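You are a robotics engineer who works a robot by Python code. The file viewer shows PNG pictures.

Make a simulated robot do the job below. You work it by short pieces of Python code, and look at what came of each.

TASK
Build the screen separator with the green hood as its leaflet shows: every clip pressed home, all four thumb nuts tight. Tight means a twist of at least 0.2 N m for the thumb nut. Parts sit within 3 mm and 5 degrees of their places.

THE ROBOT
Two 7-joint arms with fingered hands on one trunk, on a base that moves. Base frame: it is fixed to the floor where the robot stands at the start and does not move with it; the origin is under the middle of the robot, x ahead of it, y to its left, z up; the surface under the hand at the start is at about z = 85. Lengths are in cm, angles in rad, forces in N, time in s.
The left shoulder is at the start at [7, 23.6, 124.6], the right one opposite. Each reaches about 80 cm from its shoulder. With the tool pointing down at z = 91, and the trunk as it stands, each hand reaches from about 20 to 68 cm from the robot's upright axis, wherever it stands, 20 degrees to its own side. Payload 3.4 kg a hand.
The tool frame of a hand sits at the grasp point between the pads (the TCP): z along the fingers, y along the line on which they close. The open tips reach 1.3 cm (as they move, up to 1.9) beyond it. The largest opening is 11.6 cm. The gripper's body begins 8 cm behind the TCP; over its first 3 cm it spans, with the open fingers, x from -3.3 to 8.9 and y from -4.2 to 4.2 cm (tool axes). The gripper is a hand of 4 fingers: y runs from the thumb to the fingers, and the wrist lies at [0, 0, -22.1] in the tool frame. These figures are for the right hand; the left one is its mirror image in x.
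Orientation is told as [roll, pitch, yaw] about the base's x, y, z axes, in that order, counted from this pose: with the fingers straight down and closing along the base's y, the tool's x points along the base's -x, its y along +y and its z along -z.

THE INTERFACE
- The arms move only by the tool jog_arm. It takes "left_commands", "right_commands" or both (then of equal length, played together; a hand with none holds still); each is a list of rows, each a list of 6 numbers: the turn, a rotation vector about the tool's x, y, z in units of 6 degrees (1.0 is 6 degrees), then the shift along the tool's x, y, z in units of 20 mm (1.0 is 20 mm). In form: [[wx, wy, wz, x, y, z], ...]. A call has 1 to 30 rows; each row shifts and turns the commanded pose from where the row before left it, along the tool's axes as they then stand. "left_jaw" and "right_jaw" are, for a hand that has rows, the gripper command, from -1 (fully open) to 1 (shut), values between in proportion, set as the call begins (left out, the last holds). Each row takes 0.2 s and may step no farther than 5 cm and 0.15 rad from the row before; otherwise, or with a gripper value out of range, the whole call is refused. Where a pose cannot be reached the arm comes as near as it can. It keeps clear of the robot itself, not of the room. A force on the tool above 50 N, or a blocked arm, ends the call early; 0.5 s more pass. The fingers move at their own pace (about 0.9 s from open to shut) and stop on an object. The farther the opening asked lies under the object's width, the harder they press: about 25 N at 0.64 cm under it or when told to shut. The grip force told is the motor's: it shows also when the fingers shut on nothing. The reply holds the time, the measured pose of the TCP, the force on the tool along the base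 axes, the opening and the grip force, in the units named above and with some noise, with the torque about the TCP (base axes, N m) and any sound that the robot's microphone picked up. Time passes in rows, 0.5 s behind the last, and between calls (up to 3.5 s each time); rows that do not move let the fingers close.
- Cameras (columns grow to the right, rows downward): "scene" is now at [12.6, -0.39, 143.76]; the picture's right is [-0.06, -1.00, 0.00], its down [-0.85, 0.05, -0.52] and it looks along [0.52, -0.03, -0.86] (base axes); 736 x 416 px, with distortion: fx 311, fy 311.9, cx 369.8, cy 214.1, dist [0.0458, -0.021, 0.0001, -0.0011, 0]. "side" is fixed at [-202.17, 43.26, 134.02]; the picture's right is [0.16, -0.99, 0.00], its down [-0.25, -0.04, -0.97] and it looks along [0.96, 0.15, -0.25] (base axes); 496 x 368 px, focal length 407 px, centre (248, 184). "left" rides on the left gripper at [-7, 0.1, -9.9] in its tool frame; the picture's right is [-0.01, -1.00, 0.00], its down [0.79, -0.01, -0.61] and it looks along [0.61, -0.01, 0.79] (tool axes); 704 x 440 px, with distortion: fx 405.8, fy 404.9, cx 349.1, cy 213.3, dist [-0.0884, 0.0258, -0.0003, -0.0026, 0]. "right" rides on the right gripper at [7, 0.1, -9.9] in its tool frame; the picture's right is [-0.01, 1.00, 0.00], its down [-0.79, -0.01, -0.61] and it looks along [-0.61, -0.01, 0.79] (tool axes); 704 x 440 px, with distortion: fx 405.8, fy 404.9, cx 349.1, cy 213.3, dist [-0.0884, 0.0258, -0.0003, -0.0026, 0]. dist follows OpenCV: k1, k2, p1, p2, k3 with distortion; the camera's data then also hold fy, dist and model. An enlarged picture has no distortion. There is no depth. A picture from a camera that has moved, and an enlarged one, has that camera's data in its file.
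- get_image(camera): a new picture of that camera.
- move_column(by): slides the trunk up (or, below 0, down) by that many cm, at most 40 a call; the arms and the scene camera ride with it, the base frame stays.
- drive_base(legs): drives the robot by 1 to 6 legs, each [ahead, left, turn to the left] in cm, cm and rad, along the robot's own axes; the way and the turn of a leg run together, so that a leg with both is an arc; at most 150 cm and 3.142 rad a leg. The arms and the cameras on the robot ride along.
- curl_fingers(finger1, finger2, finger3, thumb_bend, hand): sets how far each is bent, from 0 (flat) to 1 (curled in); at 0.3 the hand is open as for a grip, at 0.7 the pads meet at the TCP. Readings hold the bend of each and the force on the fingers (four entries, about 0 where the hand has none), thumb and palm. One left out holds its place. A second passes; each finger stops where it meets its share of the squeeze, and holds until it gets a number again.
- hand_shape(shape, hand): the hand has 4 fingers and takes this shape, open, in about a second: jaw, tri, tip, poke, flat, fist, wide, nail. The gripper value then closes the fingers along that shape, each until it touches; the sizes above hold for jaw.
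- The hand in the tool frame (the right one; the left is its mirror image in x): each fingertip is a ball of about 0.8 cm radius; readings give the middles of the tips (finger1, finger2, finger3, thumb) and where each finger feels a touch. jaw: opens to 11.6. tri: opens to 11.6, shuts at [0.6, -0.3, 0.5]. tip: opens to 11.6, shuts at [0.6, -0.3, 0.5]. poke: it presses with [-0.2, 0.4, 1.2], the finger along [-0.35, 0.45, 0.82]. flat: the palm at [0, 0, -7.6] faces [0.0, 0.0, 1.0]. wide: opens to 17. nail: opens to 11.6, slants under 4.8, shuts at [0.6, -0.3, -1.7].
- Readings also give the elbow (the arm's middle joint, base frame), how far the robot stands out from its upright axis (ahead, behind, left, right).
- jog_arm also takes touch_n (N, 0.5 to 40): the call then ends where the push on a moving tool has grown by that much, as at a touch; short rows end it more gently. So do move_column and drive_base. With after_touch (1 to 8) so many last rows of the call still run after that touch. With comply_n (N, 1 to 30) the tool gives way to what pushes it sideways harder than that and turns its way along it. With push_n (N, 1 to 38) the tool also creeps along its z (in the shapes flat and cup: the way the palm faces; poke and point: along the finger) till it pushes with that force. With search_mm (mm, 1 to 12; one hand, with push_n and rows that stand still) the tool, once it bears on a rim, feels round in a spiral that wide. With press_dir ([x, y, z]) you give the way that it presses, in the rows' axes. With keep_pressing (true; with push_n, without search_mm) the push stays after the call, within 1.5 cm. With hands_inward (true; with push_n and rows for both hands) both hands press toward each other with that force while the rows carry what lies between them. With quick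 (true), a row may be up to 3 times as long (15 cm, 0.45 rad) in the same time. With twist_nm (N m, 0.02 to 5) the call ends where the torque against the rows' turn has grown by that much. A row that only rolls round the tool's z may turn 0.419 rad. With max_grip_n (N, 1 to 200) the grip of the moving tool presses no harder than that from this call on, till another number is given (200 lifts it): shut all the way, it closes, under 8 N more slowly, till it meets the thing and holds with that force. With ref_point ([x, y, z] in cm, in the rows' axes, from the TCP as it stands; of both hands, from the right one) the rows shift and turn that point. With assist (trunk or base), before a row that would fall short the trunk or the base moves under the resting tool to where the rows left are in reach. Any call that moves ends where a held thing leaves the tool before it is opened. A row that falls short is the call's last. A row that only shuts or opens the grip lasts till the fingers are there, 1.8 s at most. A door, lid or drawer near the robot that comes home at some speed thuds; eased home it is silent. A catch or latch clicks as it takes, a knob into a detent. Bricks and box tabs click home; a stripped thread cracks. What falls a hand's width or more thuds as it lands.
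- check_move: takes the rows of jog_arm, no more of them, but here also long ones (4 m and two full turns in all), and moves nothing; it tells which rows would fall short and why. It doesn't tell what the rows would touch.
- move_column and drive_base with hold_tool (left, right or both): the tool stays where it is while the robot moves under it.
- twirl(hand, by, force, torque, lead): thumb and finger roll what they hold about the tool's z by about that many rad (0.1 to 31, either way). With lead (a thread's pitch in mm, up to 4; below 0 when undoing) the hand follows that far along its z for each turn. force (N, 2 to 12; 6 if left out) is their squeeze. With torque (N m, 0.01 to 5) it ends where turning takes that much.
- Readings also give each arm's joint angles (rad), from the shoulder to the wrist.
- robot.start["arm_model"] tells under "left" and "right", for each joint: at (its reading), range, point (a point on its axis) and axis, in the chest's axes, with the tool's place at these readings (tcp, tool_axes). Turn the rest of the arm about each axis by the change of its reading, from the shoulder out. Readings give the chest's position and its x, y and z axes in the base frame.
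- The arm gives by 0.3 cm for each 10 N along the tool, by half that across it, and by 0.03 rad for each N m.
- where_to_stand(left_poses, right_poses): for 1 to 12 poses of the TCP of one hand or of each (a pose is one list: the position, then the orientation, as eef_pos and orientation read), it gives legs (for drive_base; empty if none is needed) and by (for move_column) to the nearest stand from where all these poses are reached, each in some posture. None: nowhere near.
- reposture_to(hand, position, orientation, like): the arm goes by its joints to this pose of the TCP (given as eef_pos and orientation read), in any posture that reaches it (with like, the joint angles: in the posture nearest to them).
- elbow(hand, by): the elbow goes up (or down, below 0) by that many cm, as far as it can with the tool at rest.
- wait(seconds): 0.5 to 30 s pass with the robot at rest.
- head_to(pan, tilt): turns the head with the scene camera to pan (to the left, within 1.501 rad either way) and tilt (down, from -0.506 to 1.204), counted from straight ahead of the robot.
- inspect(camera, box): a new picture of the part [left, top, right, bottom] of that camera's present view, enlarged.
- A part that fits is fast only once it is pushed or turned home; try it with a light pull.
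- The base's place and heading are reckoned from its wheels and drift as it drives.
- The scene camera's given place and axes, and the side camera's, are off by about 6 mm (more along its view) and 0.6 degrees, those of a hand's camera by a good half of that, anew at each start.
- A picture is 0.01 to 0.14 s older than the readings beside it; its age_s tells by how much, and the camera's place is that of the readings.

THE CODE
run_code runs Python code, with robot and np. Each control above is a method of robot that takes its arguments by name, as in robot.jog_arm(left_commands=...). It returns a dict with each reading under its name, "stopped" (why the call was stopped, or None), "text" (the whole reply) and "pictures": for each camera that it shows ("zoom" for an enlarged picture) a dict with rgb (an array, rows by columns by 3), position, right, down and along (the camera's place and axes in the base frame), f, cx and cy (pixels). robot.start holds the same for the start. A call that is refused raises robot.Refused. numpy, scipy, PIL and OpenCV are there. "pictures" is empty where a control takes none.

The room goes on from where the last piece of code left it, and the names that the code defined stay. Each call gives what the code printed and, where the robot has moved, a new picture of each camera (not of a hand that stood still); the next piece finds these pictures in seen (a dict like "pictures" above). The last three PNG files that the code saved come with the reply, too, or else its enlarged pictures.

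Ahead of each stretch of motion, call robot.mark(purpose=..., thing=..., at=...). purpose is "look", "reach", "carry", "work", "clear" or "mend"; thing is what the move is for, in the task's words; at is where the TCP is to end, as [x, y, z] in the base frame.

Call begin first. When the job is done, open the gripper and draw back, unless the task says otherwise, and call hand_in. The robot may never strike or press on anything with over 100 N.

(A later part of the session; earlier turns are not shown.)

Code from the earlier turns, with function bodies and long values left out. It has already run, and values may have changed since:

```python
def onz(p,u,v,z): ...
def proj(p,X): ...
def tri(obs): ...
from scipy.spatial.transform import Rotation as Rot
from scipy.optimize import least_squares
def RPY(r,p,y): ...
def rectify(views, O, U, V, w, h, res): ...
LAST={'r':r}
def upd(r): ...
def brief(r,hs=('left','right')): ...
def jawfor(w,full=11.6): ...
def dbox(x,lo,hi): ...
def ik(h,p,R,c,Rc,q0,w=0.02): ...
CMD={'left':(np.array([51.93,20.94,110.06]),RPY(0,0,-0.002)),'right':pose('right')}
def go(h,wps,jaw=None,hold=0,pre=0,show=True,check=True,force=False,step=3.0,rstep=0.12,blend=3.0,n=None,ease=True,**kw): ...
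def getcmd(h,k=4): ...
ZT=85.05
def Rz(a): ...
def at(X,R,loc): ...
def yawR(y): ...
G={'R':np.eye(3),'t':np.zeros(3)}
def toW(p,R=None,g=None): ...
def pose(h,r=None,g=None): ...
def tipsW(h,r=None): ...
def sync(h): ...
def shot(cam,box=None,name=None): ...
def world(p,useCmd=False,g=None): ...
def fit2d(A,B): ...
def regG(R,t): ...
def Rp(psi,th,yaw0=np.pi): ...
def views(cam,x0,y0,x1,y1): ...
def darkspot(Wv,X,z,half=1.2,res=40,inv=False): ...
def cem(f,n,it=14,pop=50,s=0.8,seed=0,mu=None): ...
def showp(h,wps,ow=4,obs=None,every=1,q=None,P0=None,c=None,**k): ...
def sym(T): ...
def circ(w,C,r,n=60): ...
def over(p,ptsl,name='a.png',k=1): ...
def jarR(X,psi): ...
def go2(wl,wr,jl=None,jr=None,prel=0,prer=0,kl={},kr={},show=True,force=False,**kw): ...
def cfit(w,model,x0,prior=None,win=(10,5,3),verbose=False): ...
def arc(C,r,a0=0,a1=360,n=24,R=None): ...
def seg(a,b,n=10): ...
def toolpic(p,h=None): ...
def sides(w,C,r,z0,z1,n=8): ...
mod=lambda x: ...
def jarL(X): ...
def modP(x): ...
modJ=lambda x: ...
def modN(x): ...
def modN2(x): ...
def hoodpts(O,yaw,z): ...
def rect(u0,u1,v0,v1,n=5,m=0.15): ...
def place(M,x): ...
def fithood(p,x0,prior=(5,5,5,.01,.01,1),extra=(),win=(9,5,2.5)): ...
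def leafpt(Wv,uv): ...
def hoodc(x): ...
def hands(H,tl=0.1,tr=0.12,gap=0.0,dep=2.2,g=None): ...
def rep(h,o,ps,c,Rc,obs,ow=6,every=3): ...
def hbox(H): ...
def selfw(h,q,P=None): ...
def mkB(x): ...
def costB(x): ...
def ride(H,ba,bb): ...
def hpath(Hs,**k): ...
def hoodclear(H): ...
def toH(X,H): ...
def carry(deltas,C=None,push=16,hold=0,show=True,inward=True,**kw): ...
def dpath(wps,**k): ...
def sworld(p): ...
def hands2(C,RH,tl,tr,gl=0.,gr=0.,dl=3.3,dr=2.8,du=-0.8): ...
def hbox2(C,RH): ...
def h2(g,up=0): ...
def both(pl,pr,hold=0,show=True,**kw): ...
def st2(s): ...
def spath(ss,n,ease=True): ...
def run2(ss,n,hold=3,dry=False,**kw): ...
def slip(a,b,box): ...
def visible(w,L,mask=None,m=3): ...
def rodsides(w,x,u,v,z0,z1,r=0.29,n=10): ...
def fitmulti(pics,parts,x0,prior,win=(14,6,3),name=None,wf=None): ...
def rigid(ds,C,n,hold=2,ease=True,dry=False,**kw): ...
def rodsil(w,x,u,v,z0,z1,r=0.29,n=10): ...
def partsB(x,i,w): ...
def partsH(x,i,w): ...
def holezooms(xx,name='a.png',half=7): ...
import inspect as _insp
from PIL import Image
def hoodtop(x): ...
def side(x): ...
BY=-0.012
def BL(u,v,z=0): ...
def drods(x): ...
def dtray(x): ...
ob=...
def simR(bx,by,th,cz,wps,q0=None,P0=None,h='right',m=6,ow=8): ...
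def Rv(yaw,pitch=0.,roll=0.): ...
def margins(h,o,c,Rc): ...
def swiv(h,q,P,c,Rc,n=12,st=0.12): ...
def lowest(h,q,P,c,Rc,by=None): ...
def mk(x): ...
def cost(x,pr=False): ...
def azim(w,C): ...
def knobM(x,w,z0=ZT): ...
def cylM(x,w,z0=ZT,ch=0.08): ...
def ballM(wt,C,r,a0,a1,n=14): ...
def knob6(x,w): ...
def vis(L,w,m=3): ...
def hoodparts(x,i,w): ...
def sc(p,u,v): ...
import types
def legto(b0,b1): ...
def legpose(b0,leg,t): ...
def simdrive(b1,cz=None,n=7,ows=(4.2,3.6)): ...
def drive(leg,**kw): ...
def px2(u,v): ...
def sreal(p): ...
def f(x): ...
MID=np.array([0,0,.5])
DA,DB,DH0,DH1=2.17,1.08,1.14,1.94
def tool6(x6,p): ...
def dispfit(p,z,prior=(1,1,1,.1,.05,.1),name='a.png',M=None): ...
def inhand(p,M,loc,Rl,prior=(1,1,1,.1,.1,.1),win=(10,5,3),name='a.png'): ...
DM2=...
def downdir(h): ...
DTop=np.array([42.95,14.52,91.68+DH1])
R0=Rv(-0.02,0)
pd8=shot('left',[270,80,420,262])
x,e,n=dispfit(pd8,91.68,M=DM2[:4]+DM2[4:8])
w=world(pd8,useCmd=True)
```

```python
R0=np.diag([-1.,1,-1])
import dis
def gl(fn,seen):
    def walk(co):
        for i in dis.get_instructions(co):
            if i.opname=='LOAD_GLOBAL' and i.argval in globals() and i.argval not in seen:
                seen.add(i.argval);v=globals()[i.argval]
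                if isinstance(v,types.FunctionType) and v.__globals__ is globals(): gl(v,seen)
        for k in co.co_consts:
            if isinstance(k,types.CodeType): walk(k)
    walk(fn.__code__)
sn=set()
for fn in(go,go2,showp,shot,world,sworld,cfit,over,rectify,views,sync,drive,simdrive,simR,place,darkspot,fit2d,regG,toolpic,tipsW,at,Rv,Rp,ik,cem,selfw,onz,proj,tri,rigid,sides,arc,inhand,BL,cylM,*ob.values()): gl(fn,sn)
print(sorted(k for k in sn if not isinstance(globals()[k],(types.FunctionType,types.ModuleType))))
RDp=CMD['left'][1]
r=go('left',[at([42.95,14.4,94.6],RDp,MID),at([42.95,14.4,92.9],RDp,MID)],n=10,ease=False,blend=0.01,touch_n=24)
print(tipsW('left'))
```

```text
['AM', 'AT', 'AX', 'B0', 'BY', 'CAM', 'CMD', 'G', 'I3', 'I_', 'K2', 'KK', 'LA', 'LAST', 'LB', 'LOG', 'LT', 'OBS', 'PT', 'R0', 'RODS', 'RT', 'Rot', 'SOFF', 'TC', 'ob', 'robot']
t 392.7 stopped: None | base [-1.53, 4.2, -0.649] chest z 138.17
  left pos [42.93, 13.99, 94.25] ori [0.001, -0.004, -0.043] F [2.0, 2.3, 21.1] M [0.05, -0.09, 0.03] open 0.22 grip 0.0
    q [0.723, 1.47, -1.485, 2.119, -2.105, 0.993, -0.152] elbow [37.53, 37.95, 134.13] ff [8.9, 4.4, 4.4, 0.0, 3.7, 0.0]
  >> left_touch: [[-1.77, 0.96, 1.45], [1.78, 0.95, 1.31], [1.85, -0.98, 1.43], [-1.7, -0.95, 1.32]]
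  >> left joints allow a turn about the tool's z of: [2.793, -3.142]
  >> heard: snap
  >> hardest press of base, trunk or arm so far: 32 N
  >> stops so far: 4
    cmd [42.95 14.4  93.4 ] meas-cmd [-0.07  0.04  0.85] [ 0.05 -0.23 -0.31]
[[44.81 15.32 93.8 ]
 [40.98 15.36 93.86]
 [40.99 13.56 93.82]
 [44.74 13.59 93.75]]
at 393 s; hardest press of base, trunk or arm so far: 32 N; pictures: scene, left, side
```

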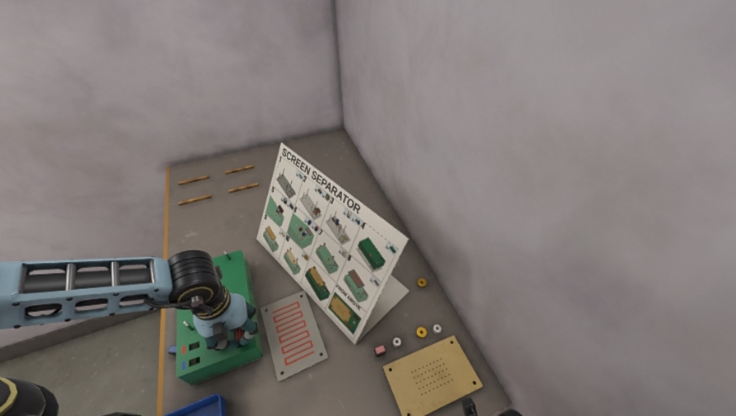

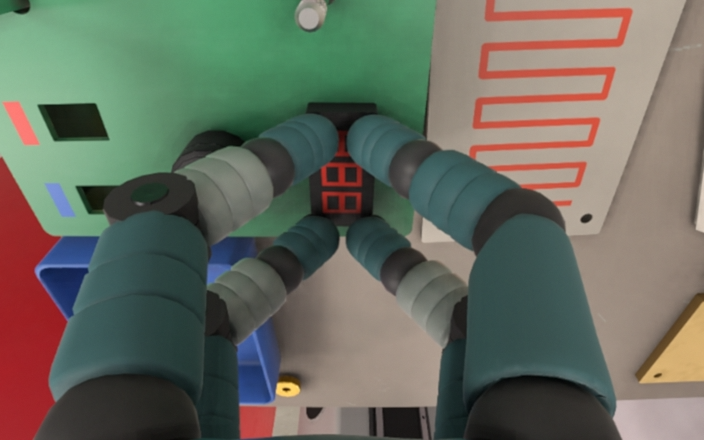

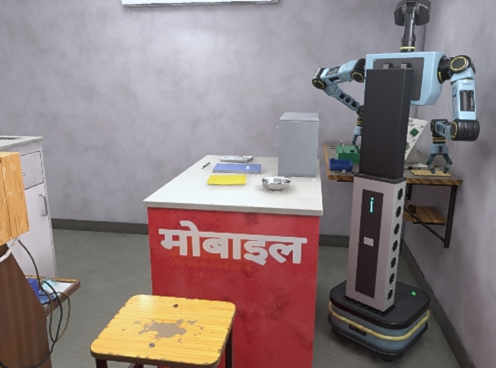

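```python
B0=np.array([48.42,19.28,92.02]);RODS=[BL(0,4.4),BL(0,-4.4),BL(15.4,4.4),BL(15.4,-4.4)]
def dhood(x): return dbox(Rz(-BY)@(x-B0),[-8.8,-7.5,-7],[17.2,7.5,0])
ob['hood']=dhood
def drods(x): return min(np.hypot(np.linalg.norm(x[:2]-p[:2]),max(0,x[2]-95.8))-0.3 for p in RODS)
ob['rods']=drods;ob['knob']=lambda p:np.hypot(max(0,np.linalg.norm(p[:2]-BL(-5.4,-.56)[:2])-1.28),max(0,p[2]-93.6))
def Rt(yaw,tilt=0.):
    """fingers down, turned by yaw, leaning about the closing axis; tilt>0 lowers the left hand's camera-side pair"""
    return yawR(yaw)@Rot.from_euler('y',tilt).as_matrix()
print(Rt(1.3,0.1)@[-1.9,0,0],Rt(1.3,0.1)[:,2])
PIN2=np.array([1.9,0,.5]);BS=np.array([48.19,29.1,ZT]);RB_=Rt(1.32,0.08)
Wb=[(CMD['left'][0]+[0,0,3.5],RDp),(np.array([42.5,22,99.]),Rv(0.7)),(np.array([46,30,98.5]),Rt(1.3,0.08)),at(BS+[0,0.3,8.5],RB_,PIN2)]
oo={k:ob[k] for k in('hood','rods','knob','tray','box')}
q=showp('left',Wb+[at(BS+[0,0,1.5],RB_,PIN2)],ow=2.8,every=2,obs=oo,blend=2)
```

```text
[ 0.51  1.82 -0.19] [-0.03 -0.1  -1.  ]
0 [42.9 14.4 95. ] [ 0.74  1.47 -1.47  2.12 -2.07  1.01 -0.17] el [ 37.  39. 134.] self 19.7 hood:1.8tip rods:2.8tip knob:1.1tip tray:7.4tip box:28.0upp
2 [42.8 16.1 97.4] [ 0.75  1.58 -1.46  2.19 -2.02  1.02 -0.05] el [ 36.  40. 137.] self 19.6 hood:4.1tip rods:2.5tip knob:2.5tip tray:8.5tip box:27.9upp
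4 [42.7 18.6 98.1] [ 0.74  1.68 -1.47  2.22 -1.99  0.96  0.12] el [ 34.  41. 138.] self 20.1 hood:4.8tip rods:3.2tip knob:3.4tip tray:8.5tip box:27.9upp
6 [42.6 21.1 98.7] [ 0.74  1.77 -1.49  2.24 -1.96  0.91  0.29] el [ 33.  42. 140.] self 20.8 hood:5.5tip rods:4.1tip knob:3.9tip tray:9.0tip box:27.8upp
8 [43.4 24.  98.9] [ 0.74  1.85 -1.52  2.2  -1.86  0.84  0.37] el [ 31.  43. 142.] self 23.2 hood:5.6tip rods:2.3tip knob:4.2tip tray:9.4tip box:27.8upp
10 [44.7 27.1 98.7] [ 0.75  1.89 -1.56  2.1  -1.72  0.76  0.4 ] el [ 30.  43. 143.] self 26.4 hood:5.4tip rods:2.7tip knob:6.0tip tray:10.1tip box:27.8upp
12 [46.3 30.  97.8] [ 0.76  1.9  -1.6   1.98 -1.57  0.71  0.4 ] el [ 30.  44. 143.] self 26.9 hood:4.8tip rods:3.1tip knob:8.7tip tray:10.6tip box:27.7upp
14 [48.6 31.2 93. ] [ 0.74  1.73 -1.66  1.76 -1.5   0.63  0.33] el [ 33.  42. 139.] self 27.5 hood:1.3tip rods:4.3tip knob:9.4tip tray:9.8j2 box:27.7upp
16 [48.7 31.  87.9] [ 0.71  1.58 -1.73  1.6  -1.47  0.53  0.31] el [ 35.  41. 136.] self 27.5 hood:0.6knu rods:3.8blo knob:9.2blo tray:7.7knu box:27.7upp
17 [48.7 31.  86.9] [ 0.7   1.54 -1.74  1.57 -1.46  0.51  0.3 ] el [ 35.  40. 135.] self 27.4 hood:0.6knu rods:3.1blo knob:8.7blo tray:7.4knu box:27.7upp
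at 393 s; hardest press of base, trunk or arm so far: 32 N; pictures: none, as the robot has not moved
```

```python
robot.mark(purpose='reach',thing='blue switch',at=[float(v) for v in at(BS+[0,0,1.5],RB_,PIN2)[0]])
r=go('left',Wb[:1],n=2,ease=False,show=False)
r=go('left',Wb[1:],jaw=jawfor(3.0),blend=2,hold=1,max_grip_n=40)
pb1=shot('left',[260,60,440,200],'a.png')
```

```text
t 397.2 stopped: None | base [-1.53, 4.2, -0.649] chest z 138.0
  left pos [49.05, 30.74, 93.99] ori [0.005, 0.08, 1.302] F [0.5, 0.7, 0.7] M [0.03, 0.01, 0.01] open 2.82 grip 0.0
    q [0.73, 1.777, -1.634, 1.799, -1.487, 0.644, 0.321] elbow [32.94, 42.08, 139.99] ff [0.0, 0.1, 0.1, 0.1, 0.0, 0.0]
  >> left joints allow a turn about the tool's z of: [3.316, -2.618]
  >> hardest press of base, trunk or arm so far: 32 N
  >> stops so far: 4
    cmd [48.67 31.27 93.9 ] meas-cmd [0.03 0.03 0.09] [ 0.07  0.28 -0.05]
at 397 s; hardest press of base, trunk or arm so far: 32 N; pictures: scene, left, side, a.png
```

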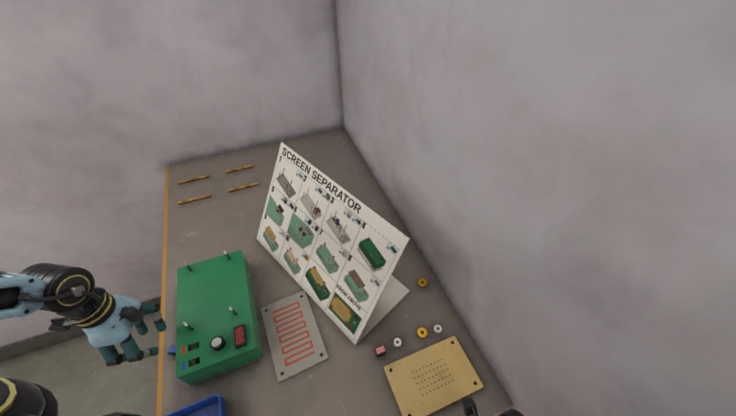

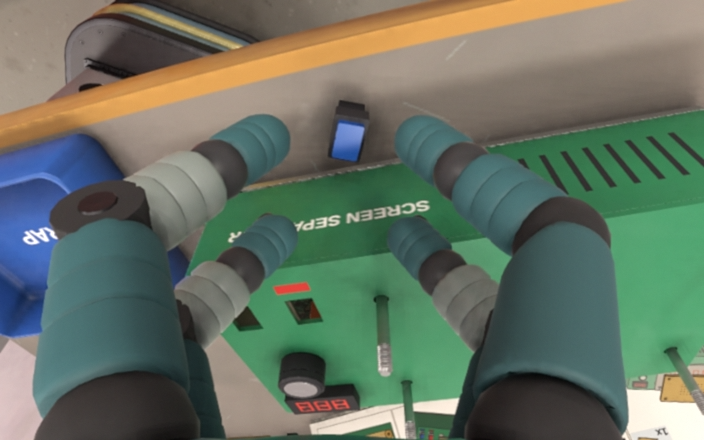

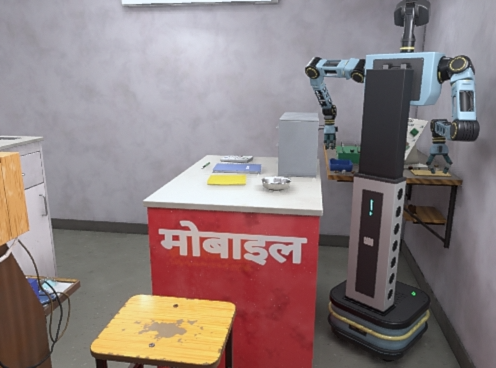

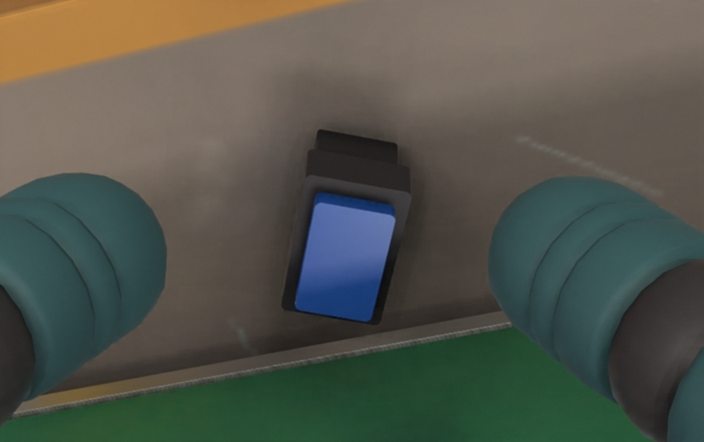

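```python
def swM(sb=1):
    return [L+[0,0,2.16] for L in rect(-.59,.59,-.925,.925,n=6,m=0.15)]+[seg([-.5,sb*.99,0],[.5,sb*.99,0],6),seg([-.785,-.9,1.865],[-.785,.9,1.865],6),seg([.785,-.9,1.865],[.785,.9,1.865],6)]
w=world(pb1,useCmd=True);c0=onz(w,346,262,ZT+2.16);print(c0)
x,e,n=cfit(w,lambda x:place(swM(),x),[c0[0],c0[1],ZT,0,0,-0.42],prior=np.array([1,1,.02,.005,.005,.2]),win=(10,5,3));print(x,e,n);xb=x
over(pb1,[proj(w,L) for L in place(swM(),x)],'a.png')
print('hood side',onz(w,20,417,86.07),onz(w,510,328,86.07))
```

```text
[48.31 29.28 87.21]
[48.28 29.3  85.12 -0.   -0.   -0.43] 0.34 42
hood side [41.78 26.88 86.07] [50.47 26.72 86.07]
at 397 s; hardest press of base, trunk or arm so far: 32 N; pictures: a.png
```

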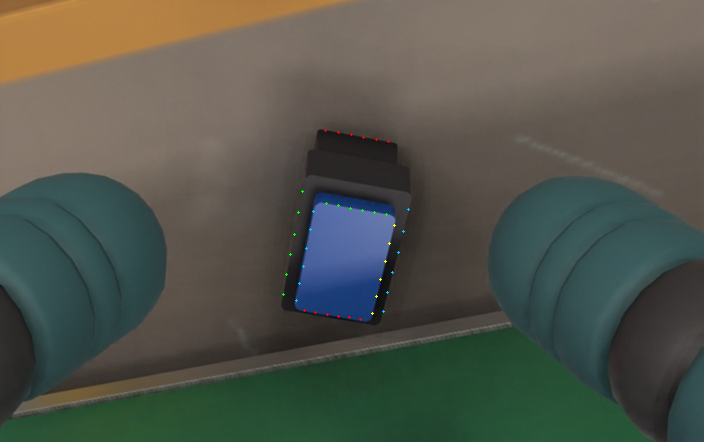

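```python
BS=np.array([48.28,29.3,ZT]);RB_=Rt(1.27,0.08)
r=go('left',[at(BS+[0,0.1,4],RB_,PIN2),at(BS+[0,0,1.6],RB_,PIN2)],n=8,blend=0.8,hold=1)
pb2=shot('left',[260,160,440,300],'a.png');w=world(pb2,useCmd=True)
x,e,n=cfit(w,lambda x:place(swM(),x),xb,prior=np.array([1,1,1,.005,.005,.2]),win=(16,6,3));print(x,e,n)
over(pb2,[proj(w,L) for L in place(swM(),x)],'a.png')
def tipsC(h='left'): P_,R_=CMD[h];return np.array(LAST['r'][h+'_fingertips'])@R_.T+P_
print((tipsC()-x[:3])@Rz(x[5]))
```

```text
t 399.3 stopped: None | base [-1.53, 4.2, -0.649] chest z 138.0
  left pos [49.31, 30.54, 87.07] ori [0.001, 0.08, 1.252] F [-0.6, 0.1, -0.1] M [0.0, -0.02, -0.01] open 2.82 grip 0.0
    q [0.656, 1.564, -1.696, 1.585, -1.45, 0.506, 0.237] elbow [36.06, 39.73, 135.42] ff [0.0, 0.0, 0.0, 0.1, 0.0, 0.1]
  >> left joints allow a turn about the tool's z of: [3.142, -2.793]
  >> hardest press of base, trunk or arm so far: 32 N
  >> stops so far: 4
    cmd [48.85 31.15 87.  ] meas-cmd [ 0.11 -0.04  0.07] [ 0.02  0.05 -0.03]
[48.22 29.27 85.06 -0.01 -0.   -0.43] 0.26 42
[[-2.72  3.52  1.34]
 [-2.19 -0.23  1.61]
 [ 2.3   0.38  1.55]
 [ 1.9   4.14  1.3 ]]
at 399 s; hardest press of base, trunk or arm so far: 32 N; pictures: scene, left, side, a.png
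```

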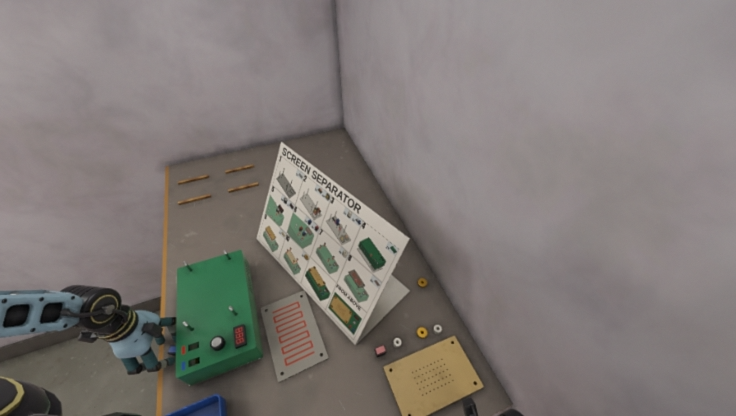

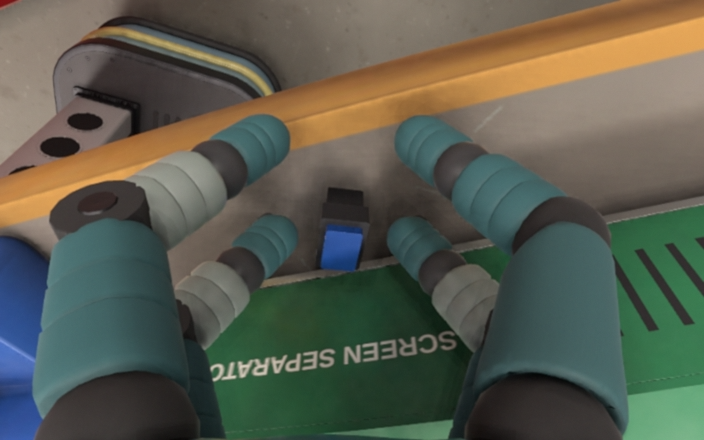

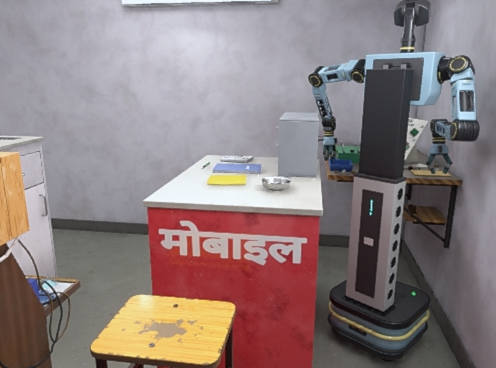

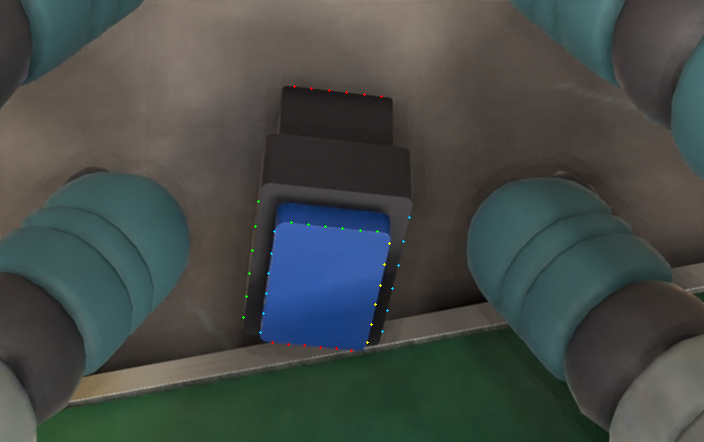

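```python
r=upd(robot.curl_fingers(finger2=0.76,finger3=0.76,hand='left'));brief(r,('left',));print(r['left_bend'],r['left_fingertips'])
pb2=shot('left',[260,160,440,300],'a.png');w=world(pb2,useCmd=True)
x,e,n=cfit(w,lambda x:place(swM()[:5],x),x,prior=np.array([1,1,1,.05,.05,.2]),win=(16,6,3));print(x,e,n)
over(pb2,[proj(w,L) for L in place(swM(),x)],'a.png');SLl,SRl=tool6(x,pb2);print(SLl)
```

```text
t 400.1 stopped: None | base [-1.53, 4.2, -0.649] chest z 138.0
  left pos [49.31, 30.55, 87.07] ori [0.001, 0.08, 1.252] F [0.1, 0.8, 0.6] M [0.0, 0.01, -0.01] open 3.12 grip 7.1
    q [0.656, 1.564, -1.696, 1.585, -1.452, 0.506, 0.239] elbow [36.06, 39.73, 135.42] ff [0.1, 7.6, 7.6, 0.0, 0.0, 0.0]
  >> left_mean force: [0.05, -0.25, -0.18]
  >> left_touch: [-, [1.87, 0.87, 0.26], [1.83, -0.82, 0.3], -]
  >> right_mean force: [-0.03, -0.23, -0.03]
  >> hardest press of base, trunk or arm so far: 32 N
  >> stops so far: 4
[0.6, 0.67, 0.67, 0.61] [[-1.9, 2.29, 0.45], [2.0, 1.42, 0.34], [1.9, -1.35, 0.4], [-1.92, -2.37, 0.48]]
[48.25 29.27 85.15  0.    0.   -0.37] 0.09 30
[1.82 0.02 2.  ]
at 400 s; hardest press of base, trunk or arm so far: 32 N; pictures: scene, side, a.png
```

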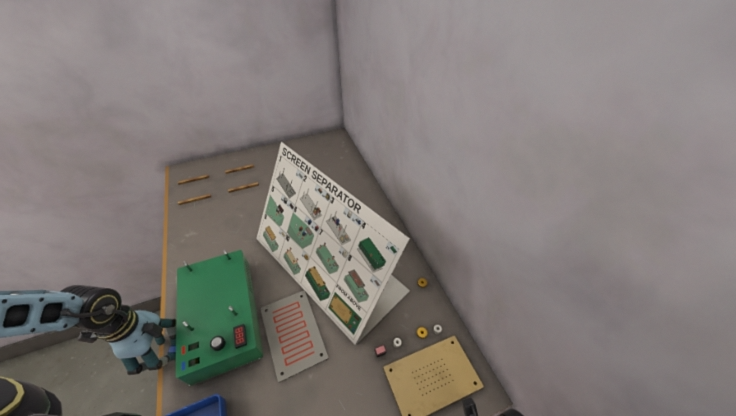

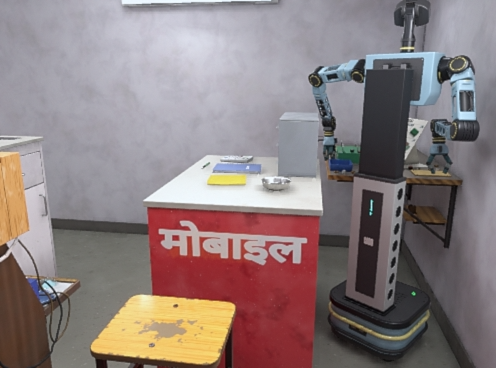

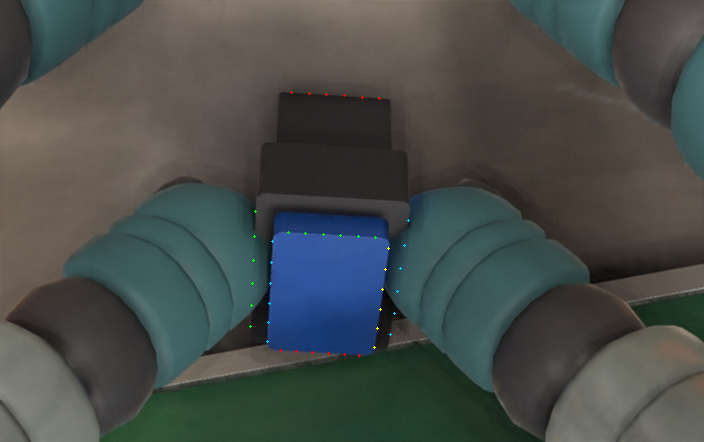

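```python
HB=BL(-7.0,4.22);Rw=Rz(BY)@SRl.T;print(Rw[:,2])
robot.mark(purpose='carry',thing='blue switch',at=[float(v) for v in at(HB,Rw,SLl)[0]])
Wc=[at(BS+[0,0.6,3],RB_,SLl),at([47,29.9,93.8],Rt(1.4,0.08),SLl),at(HB+[0,0,1.6],Rw,SLl)]
showp('left',Wc,ow=2.8,every=3,obs=oo,blend=1.5,step=2.5)
r=go('left',Wc,blend=1.5,step=2.5,hold=2)
pb3=shot('left',[255,140,435,300],'a.png');x,e,n=inhand(pb3,swM()[:5],SLl,SRl,prior=(1,1,1,.05,.05,.2),name='b.png');print(x,e,n,tool6(x,pb3)[0])
```

```text
[ 0.01 -0.08 -1.  ]
0 [48.9 31.4 88.2] [ 0.67  1.6  -1.68  1.62 -1.46  0.53  0.24] el [ 35.  41. 136.] self 27.5 hood:0.9knu rods:4.3blo knob:9.8blo tray:7.9knu box:27.8upp
3 [47.5 31.7 94.8] [ 0.7   1.83 -1.63  1.86 -1.51  0.62  0.4 ] el [ 32.  43. 141.] self 27.3 hood:2.8tip rods:4.7tip knob:9.6tip tray:9.9tip box:27.8upp
6 [43.1 27.4 95.5] [ 0.67  1.87 -1.62  2.1  -1.81  0.6   0.94] el [ 31.  43. 142.] self 25.4 hood:2.4tip rods:2.0j2 knob:5.2tip tray:6.9tip box:27.9upp
8 [41.4 25.6 95.5] [ 0.67  1.86 -1.63  2.17 -1.95  0.61  1.17] el [ 31.  43. 142.] self 22.9 hood:2.1tip rods:2.7j2 knob:3.3tip tray:5.6tip box:27.9upp
t 402.5 stopped: None | base [-1.53, 4.2, -0.649] chest z 138.35
  left pos [41.39, 25.04, 95.55] ori [-0.003, 0.082, 1.611] F [-0.3, 0.2, 0.0] M [-0.02, -0.01, -0.02] open 3.12 grip 7.8
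    q [0.744, 1.855, -1.71, 2.176, -1.983, 0.613, 1.176] elbow [32.02, 42.56, 141.72] ff [0.0, 7.6, 7.7, 0.0, 0.0, 0.1]
  >> left_mean force: [-0.28, 0.24, -0.14]
  >> left_touch: [-, [1.9, 0.79, 0.37], [1.83, -0.77, 0.21], -]
  >> right_mean force: [-0.3, -0.08, 0.0]
  >> left joints allow a turn about the tool's z of: [5.411, -1.92]
  >> hardest press of base, trunk or arm so far: 32 N
  >> stops so far: 4
    cmd [41.37 25.56 95.46] meas-cmd [-0.23 -0.1   0.09] [ 0.11 -0.13 -0.07]
[41.44 23.64 93.66  0.    0.01  0.  ] 0.19 30 [1.77 0.04 1.96]
at 403 s; hardest press of base, trunk or arm so far: 32 N; pictures: scene, left, side, a.png, b.png
```

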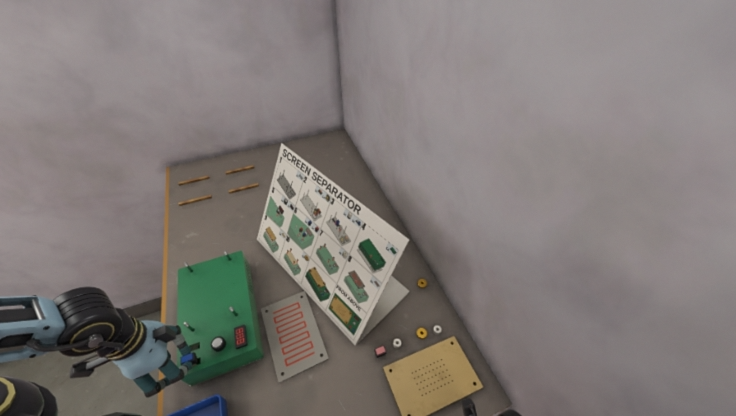

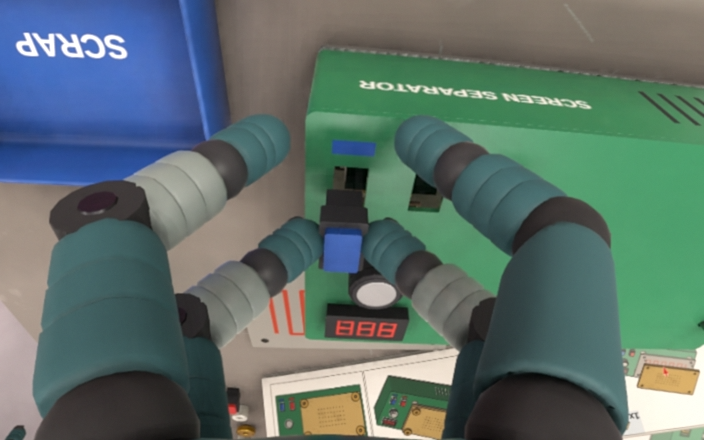

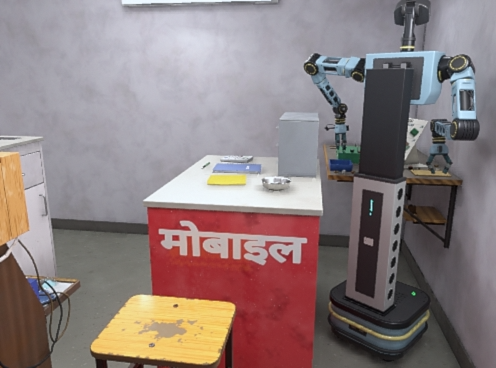

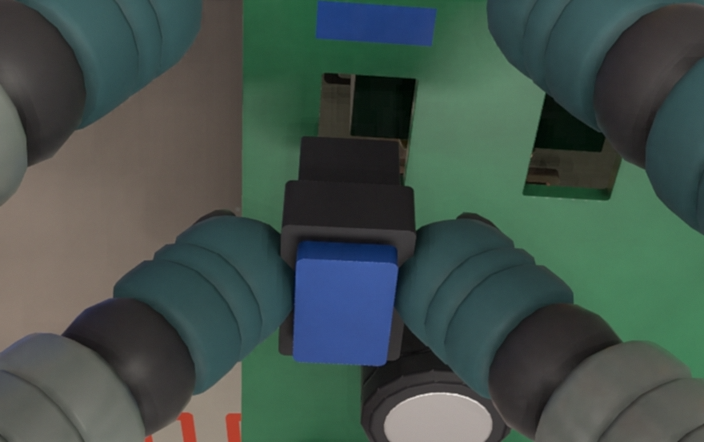

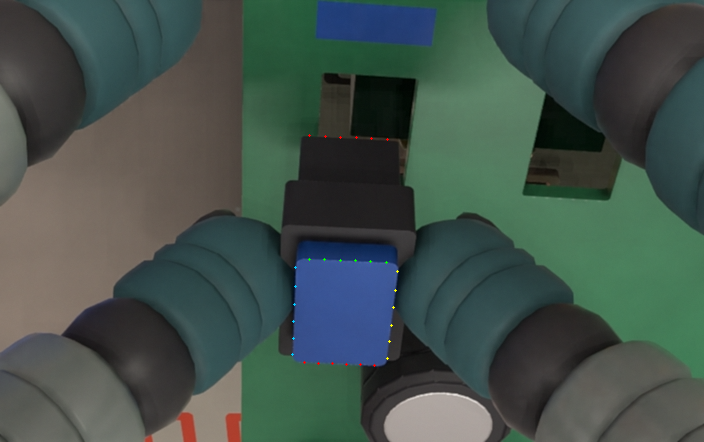

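```python
def hoodsolve(obs,zprior=0.1):
    """obs: (picture,(u,v,z local),pixel); a None in u or v frees that coordinate"""
    def f(x):
        o=[]
        for p,L,uv in obs:
            w=world(p,useCmd=True);X=Rz(-x[3])@(onz(w,*uv,x[2]+L[2])-x[:3])
            o+=[X[k]-L[k] for k in(0,1) if L[k] is not None]
        return np.r_[np.array(o)/0.015,(x[2]-92.02)/zprior]
    s=least_squares(f,np.r_[B0,BY]);return s.x,(s.fun[:-1]*0.015).round(2)
pf=shot('left')
xh,res=hoodsolve([(pb3,(-7.675,5.245,0),(321,72)),(pb3,(-6.325,5.245,0),(419,77)),(pb3,(-4.47,3.19,0),(522,195)),(pb3,(-3.12,3.19,0),(613,200)),(pb3,(-8.8,None,0),(243,2)),(pb3,(-8.8,None,0),(240.5,438)),(pf,(None,7.5,0),(340,112.5)),(pf,(None,7.5,0),(700,145))]);print(xh,res)
HBm=xh[:3]+Rz(xh[3])@[-7.0,4.22,0];print(HBm,x)
```

```text
[48.69 19.18 92.07 -0.01] [-0.02 -0.02  0.    0.01 -0.03 -0.    0.03  0.01  0.01  0.01  0.01 -0.01]
[41.73 23.47 92.07] [41.44 23.64 93.66  0.    0.01  0.  ]
at 403 s; hardest press of base, trunk or arm so far: 32 N; pictures: none, as the robot has not moved
```

```python
SLl,SRl=tool6(x,pb3);Rw=Rz(xh[3])@SRl.T
r=go('left',[at(HBm+[-0.05,0.02,0.35],Rw,SLl)],n=4,hold=1,show=False);print(pose('left')[0]-CMD['left'][0])
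pb4=shot('left',[290,160,400,230],'a.png');Image.fromarray(np.clip(pb4['rgb']*1.6,0,255).astype(np.uint8)).save('a.png')
```

```text
[-0.09 -0.03 -0.1 ]
at 404 s; hardest press of base, trunk or arm so far: 32 N; pictures: scene, left, side, a.png
```

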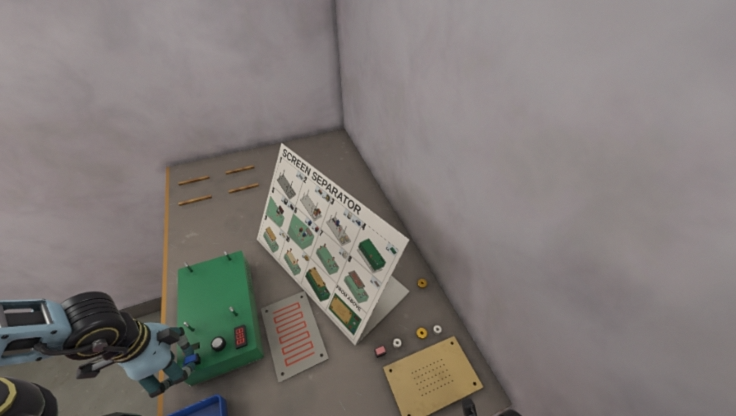

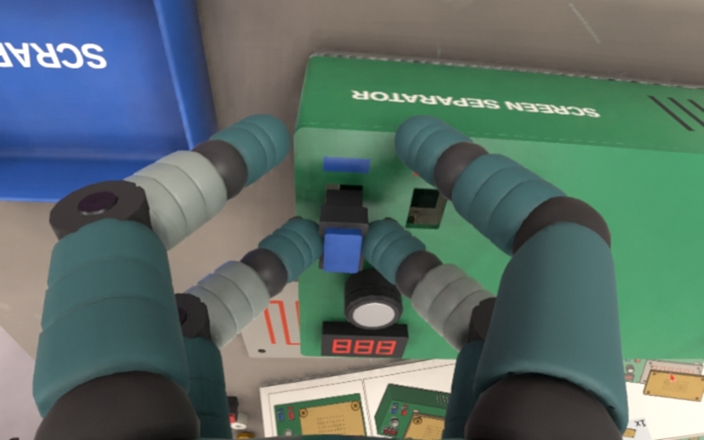

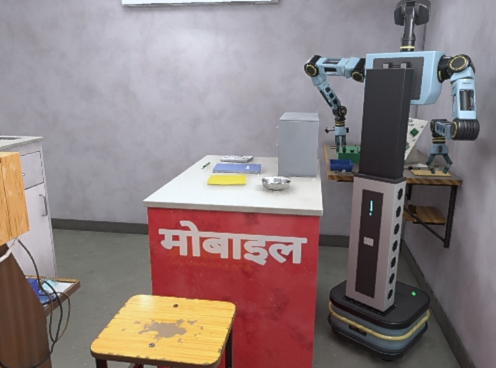

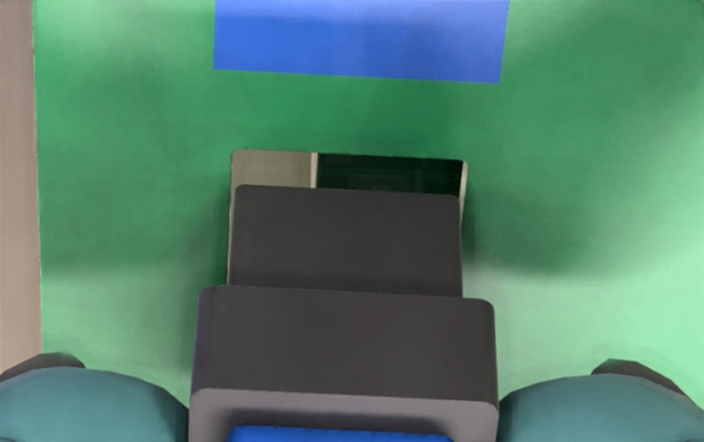

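```python
pb5=shot('left',[385,170,465,240],'b.png');w=world(pb4,useCmd=True)
for z in(92.0,92.07,92.15,92.25): print(z,onz(w,230,148,z),onz(w,469,160,z),onz(w,38,150,z))
print('body',onz(w,235,184,92.42),onz(w,461,195,92.42))
```

```text
92.0 [41.05 24.39 92.  ] [42.42 24.37 92.  ] [39.95 24.32 92.  ]
92.07 [41.05 24.45 92.07] [42.41 24.43 92.07] [39.95 24.38 92.07]
92.15 [41.05 24.51 92.15] [42.41 24.49 92.15] [39.96 24.44 92.15]
92.25 [41.05 24.59 92.25] [42.4  24.57 92.25] [39.98 24.52 92.25]
body [41.09 24.47 92.42] [42.36 24.45 92.42]
at 404 s; hardest press of base, trunk or arm so far: 32 N; pictures: b.png
```

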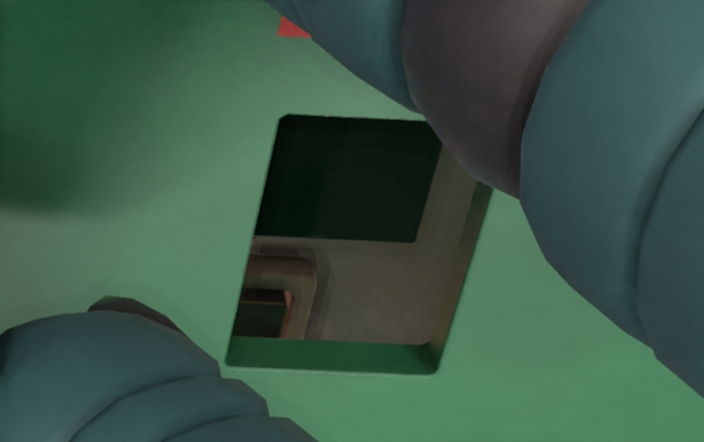

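```python
p0,Rw=CMD['left']
robot.mark(purpose='work',thing='blue switch',at=[float(v) for v in p0+[0,0,-1.4]])
r=go('left',[(p0+[0,-0.01,-1.0],Rw)],n=6,ease=False,touch_n=3)
p_,R_=pose('left');print('bottom',p_+R_@SLl)
pb4=shot('left',[270,160,420,300],'a.png');Image.fromarray(np.clip(pb4['rgb']*1.6,0,255).astype(np.uint8)).save('a.png')
```

```text
t 405.2 stopped: stopped in row 5 (left hand): the force on the tool changed by as much as was asked; the commanded pose now lies on the row's line, as far along as the tool got | base [-1.53, 4.2, -0.649] chest z 138.35
  left pos [41.8, 24.93, 93.78] ori [-0.014, 0.092, 1.598] F [-1.2, -0.3, 0.4] M [0.01, 0.06, 0.01] open 3.12 grip 8.8
    q [0.731, 1.805, -1.733, 2.128, -2.028, 0.569, 1.203] elbow [32.76, 42.19, 140.98] ff [0.0, 9.3, 8.0, 0.0, 0.1, 0.0]
  >> left_touch: [-, [1.85, 0.76, 0.29], [1.8, -0.77, 0.32], -]
  >> left joints allow a turn about the tool's z of: [4.363, -1.745]
  >> hardest press of base, trunk or arm so far: 32 N
  >> stops so far: 4
  >> stopped in row 5 (left hand): the force on the tool changed by as much as was asked; the commanded pose now lies on the row's line, as far along as the tool got
bottom [41.62 23.42 91.99]
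at 405 s; hardest press of base, trunk or arm so far: 32 N; pictures: scene, left, side, a.png
```

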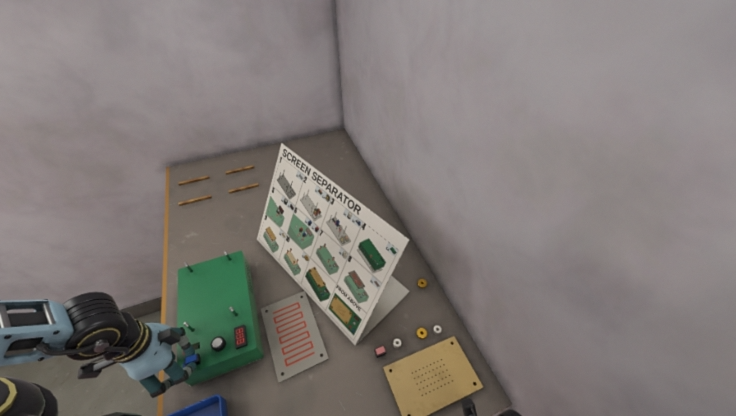

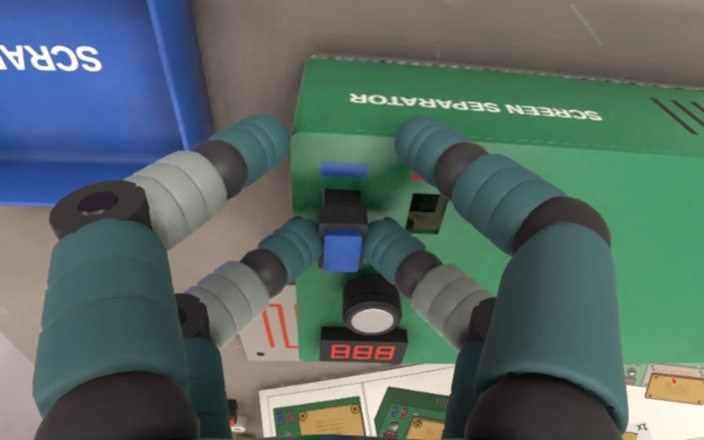

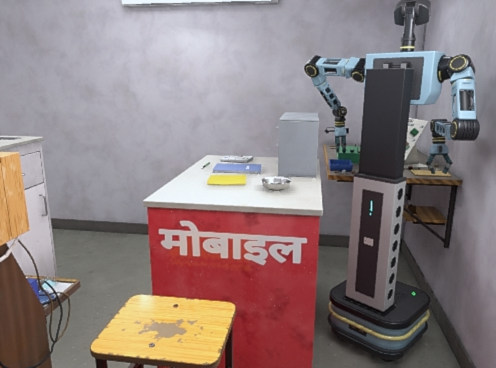

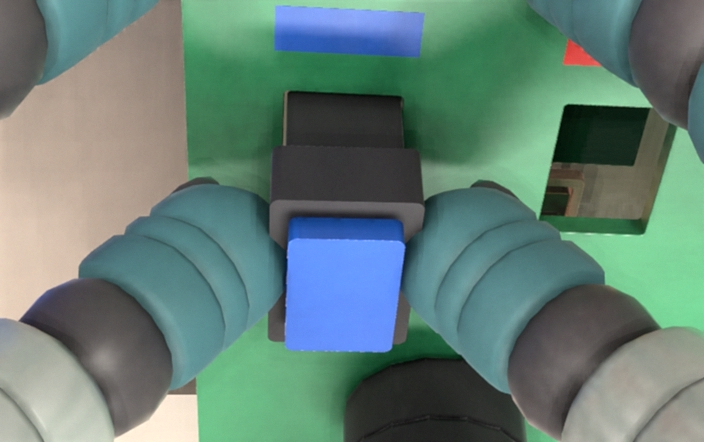

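```python
p0,Rc_=CMD['left']
r=go('left',[(p0+[-0.06,0.0,-0.55],Rc_)],n=5,ease=False,touch_n=7)
p_,R_=pose('left');print('bottom',p_+R_@SLl)
pb4=shot('left',[270,160,420,300],'a.png');x,e,n=inhand(pb4,swM()[:4],SLl,SRl,prior=(1,1,1,.05,.05,.2),name=None);print(x,e,n,tool6(x,pb4)[0]);Image.fromarray(np.clip(pb4['rgb']*1.6,0,255).astype(np.uint8)).save('a.png')
```

```text
t 406.5 stopped: None | base [-1.53, 4.2, -0.649] chest z 138.33
  left pos [41.77, 25.08, 93.58] ori [-0.015, 0.092, 1.598] F [0.1, 0.9, 6.0] M [-0.04, -0.02, 0.01] open 3.11 grip 9.9
    q [0.728, 1.796, -1.738, 2.121, -2.042, 0.562, 1.215] elbow [32.74, 42.3, 140.78] ff [0.0, 9.1, 8.9, 0.1, 1.7, 0.1]
  >> left_touch: [-, [1.93, 0.85, 0.3], [1.79, -0.75, 0.33], [-1.46, -2.44, 1.4]]
  >> left joints allow a turn about the tool's z of: [4.363, -1.745]
  >> hardest press of base, trunk or arm so far: 32 N
  >> stops so far: 4
    cmd [41.52 25.43 93.43] meas-cmd [-0.    0.08  0.15] [-0.06 -0.2   0.06]
bottom [41.59 23.57 91.79]
[41.57 23.58 91.7   0.05  0.01 -0.01] 0.06 24 [1.69 0.05 1.9 ]
at 407 s; hardest press of base, trunk or arm so far: 32 N; pictures: scene, side, a.png
```

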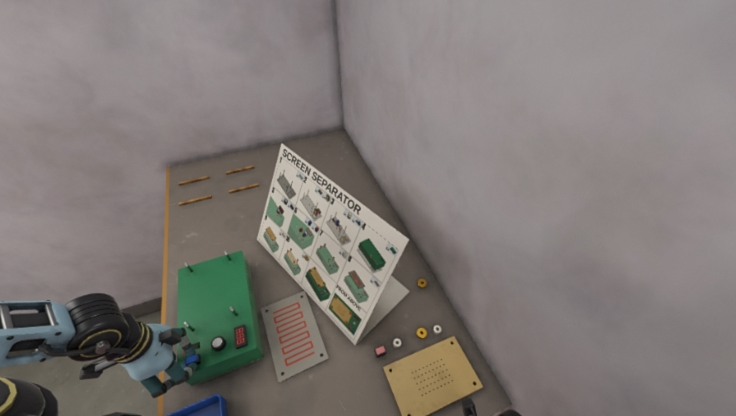

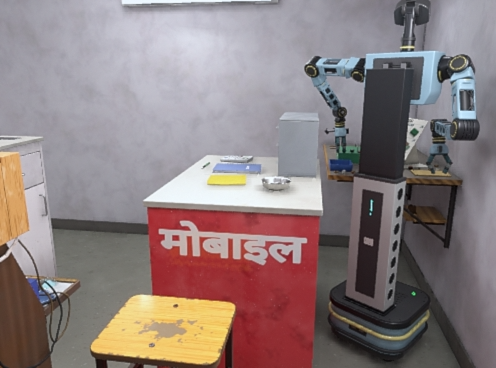

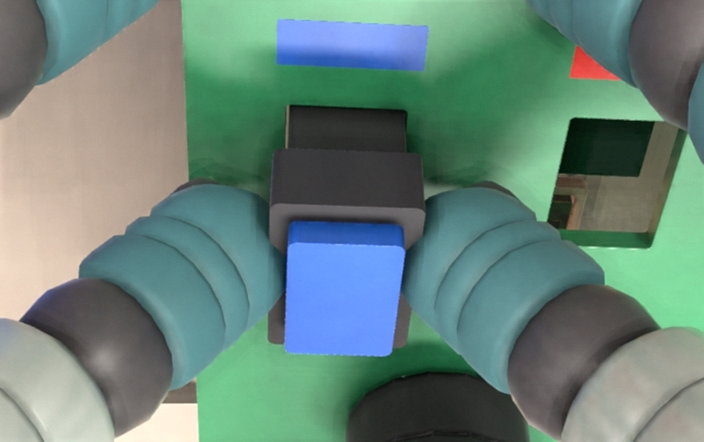

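```python
p0,Rc_=CMD['left'];SW=np.array([41.6,23.5,93.94])
r=go('left',[(p0+[0,0,0.15],Rc_)],jaw=jawfor(2.8),n=1,hold=1,show=False)
r=go('left',[at(SW+[0,0,1.3],Rc_,PIN2)],n=3,show=False)
r=go('left',[],jaw=jawfor(0.1),hold=2,show=False)
pb4=shot('left',[250,130,440,300],'a.png');print(tipsC(),LAST['r']['left_fingertips'])
```

```text
[[40.72 27.24 94.89]
 [41.2  23.55 95.32]
 [42.17 23.5  95.29]
 [41.7  27.31 95.1 ]] [[-1.89, 0.71, 0.5], [1.84, 0.4, 0.41], [1.93, -0.57, 0.46], [-1.9, -0.27, 0.3]]
at 410 s; hardest press of base, trunk or arm so far: 32 N; pictures: scene, left, side, a.png
```

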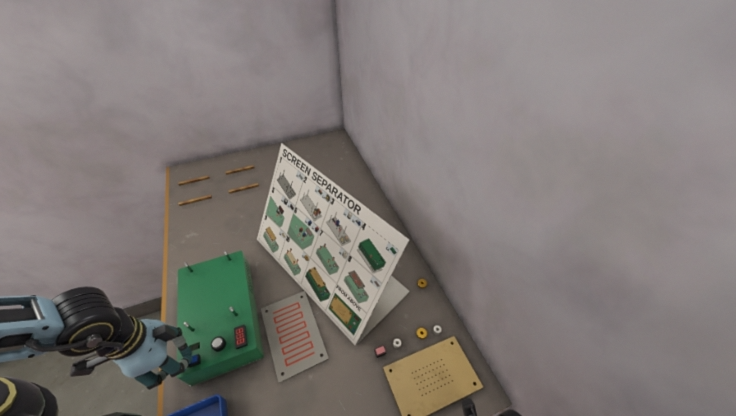

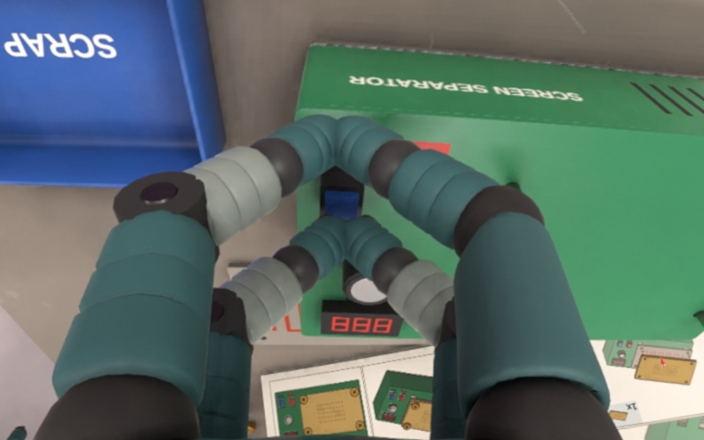

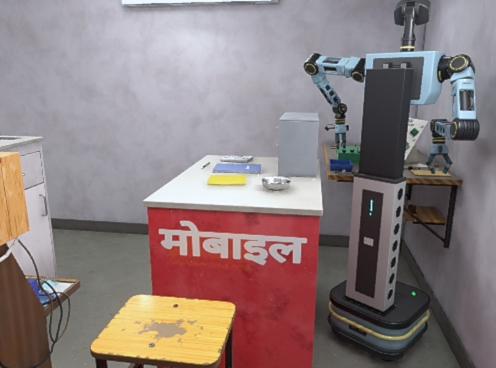

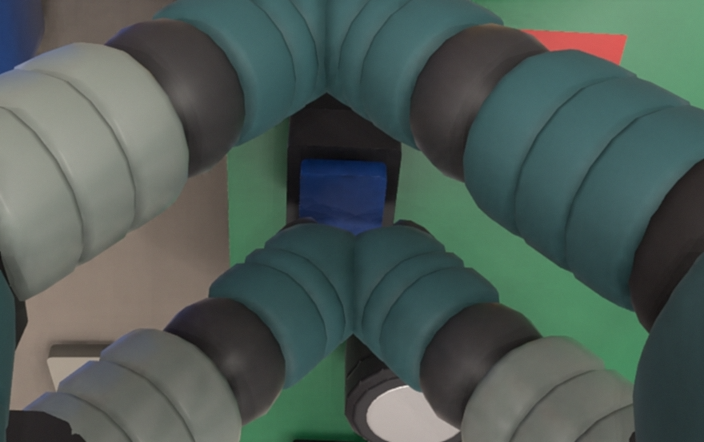

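```python
w=world(pb4,useCmd=True);e_=onz(w,343,171,93.92);print(e_)
SW=np.array([e_[0],e_[1]-0.925,93.94]);PT2=np.array([1.9,-0.08,.45])
r=go('left',[at(SW+[0,0,0.95],Rc_,PT2),at(SW+[0,0,-0.75],Rc_,PT2)],n=10,ease=False,blend=0.01,touch_n=22)
print(tipsW('left'))
```

```text
[41.52 24.32 93.92]
t 413.0 stopped: stopped in row 10 (left hand): the force on the tool changed by as much as was asked; the commanded pose now lies on the row's line, as far along as the tool got | base [-1.53, 4.2, -0.651] chest z 138.42
  left pos [41.54, 24.89, 94.53] ori [-0.013, 0.099, 1.601] F [-0.4, 0.8, 2.3] M [-0.03, -0.05, 0.03] open 0.0 grip 25.4
    q [0.719, 1.824, -1.719, 2.149, -2.021, 0.565, 1.201] elbow [32.73, 42.44, 141.34] ff [0.0, 0.0, 0.0, 0.0, 0.1, 0.0]
  >> left joints allow a turn about the tool's z of: [4.363, -1.745]
  >> heard: snap
  >> hardest press of base, trunk or arm so far: 32 N
  >> stops so far: 4
  >> stopped in row 10 (left hand): the force on the tool changed by as much as was asked; the commanded pose now lies on the row's line, as far along as the tool got
[[40.51 27.11 93.84]
 [41.04 23.38 94.3 ]
 [41.96 23.38 94.27]
 [41.36 27.11 94.08]]
at 413 s; hardest press of base, trunk or arm so far: 32 N; pictures: scene, left, side
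```

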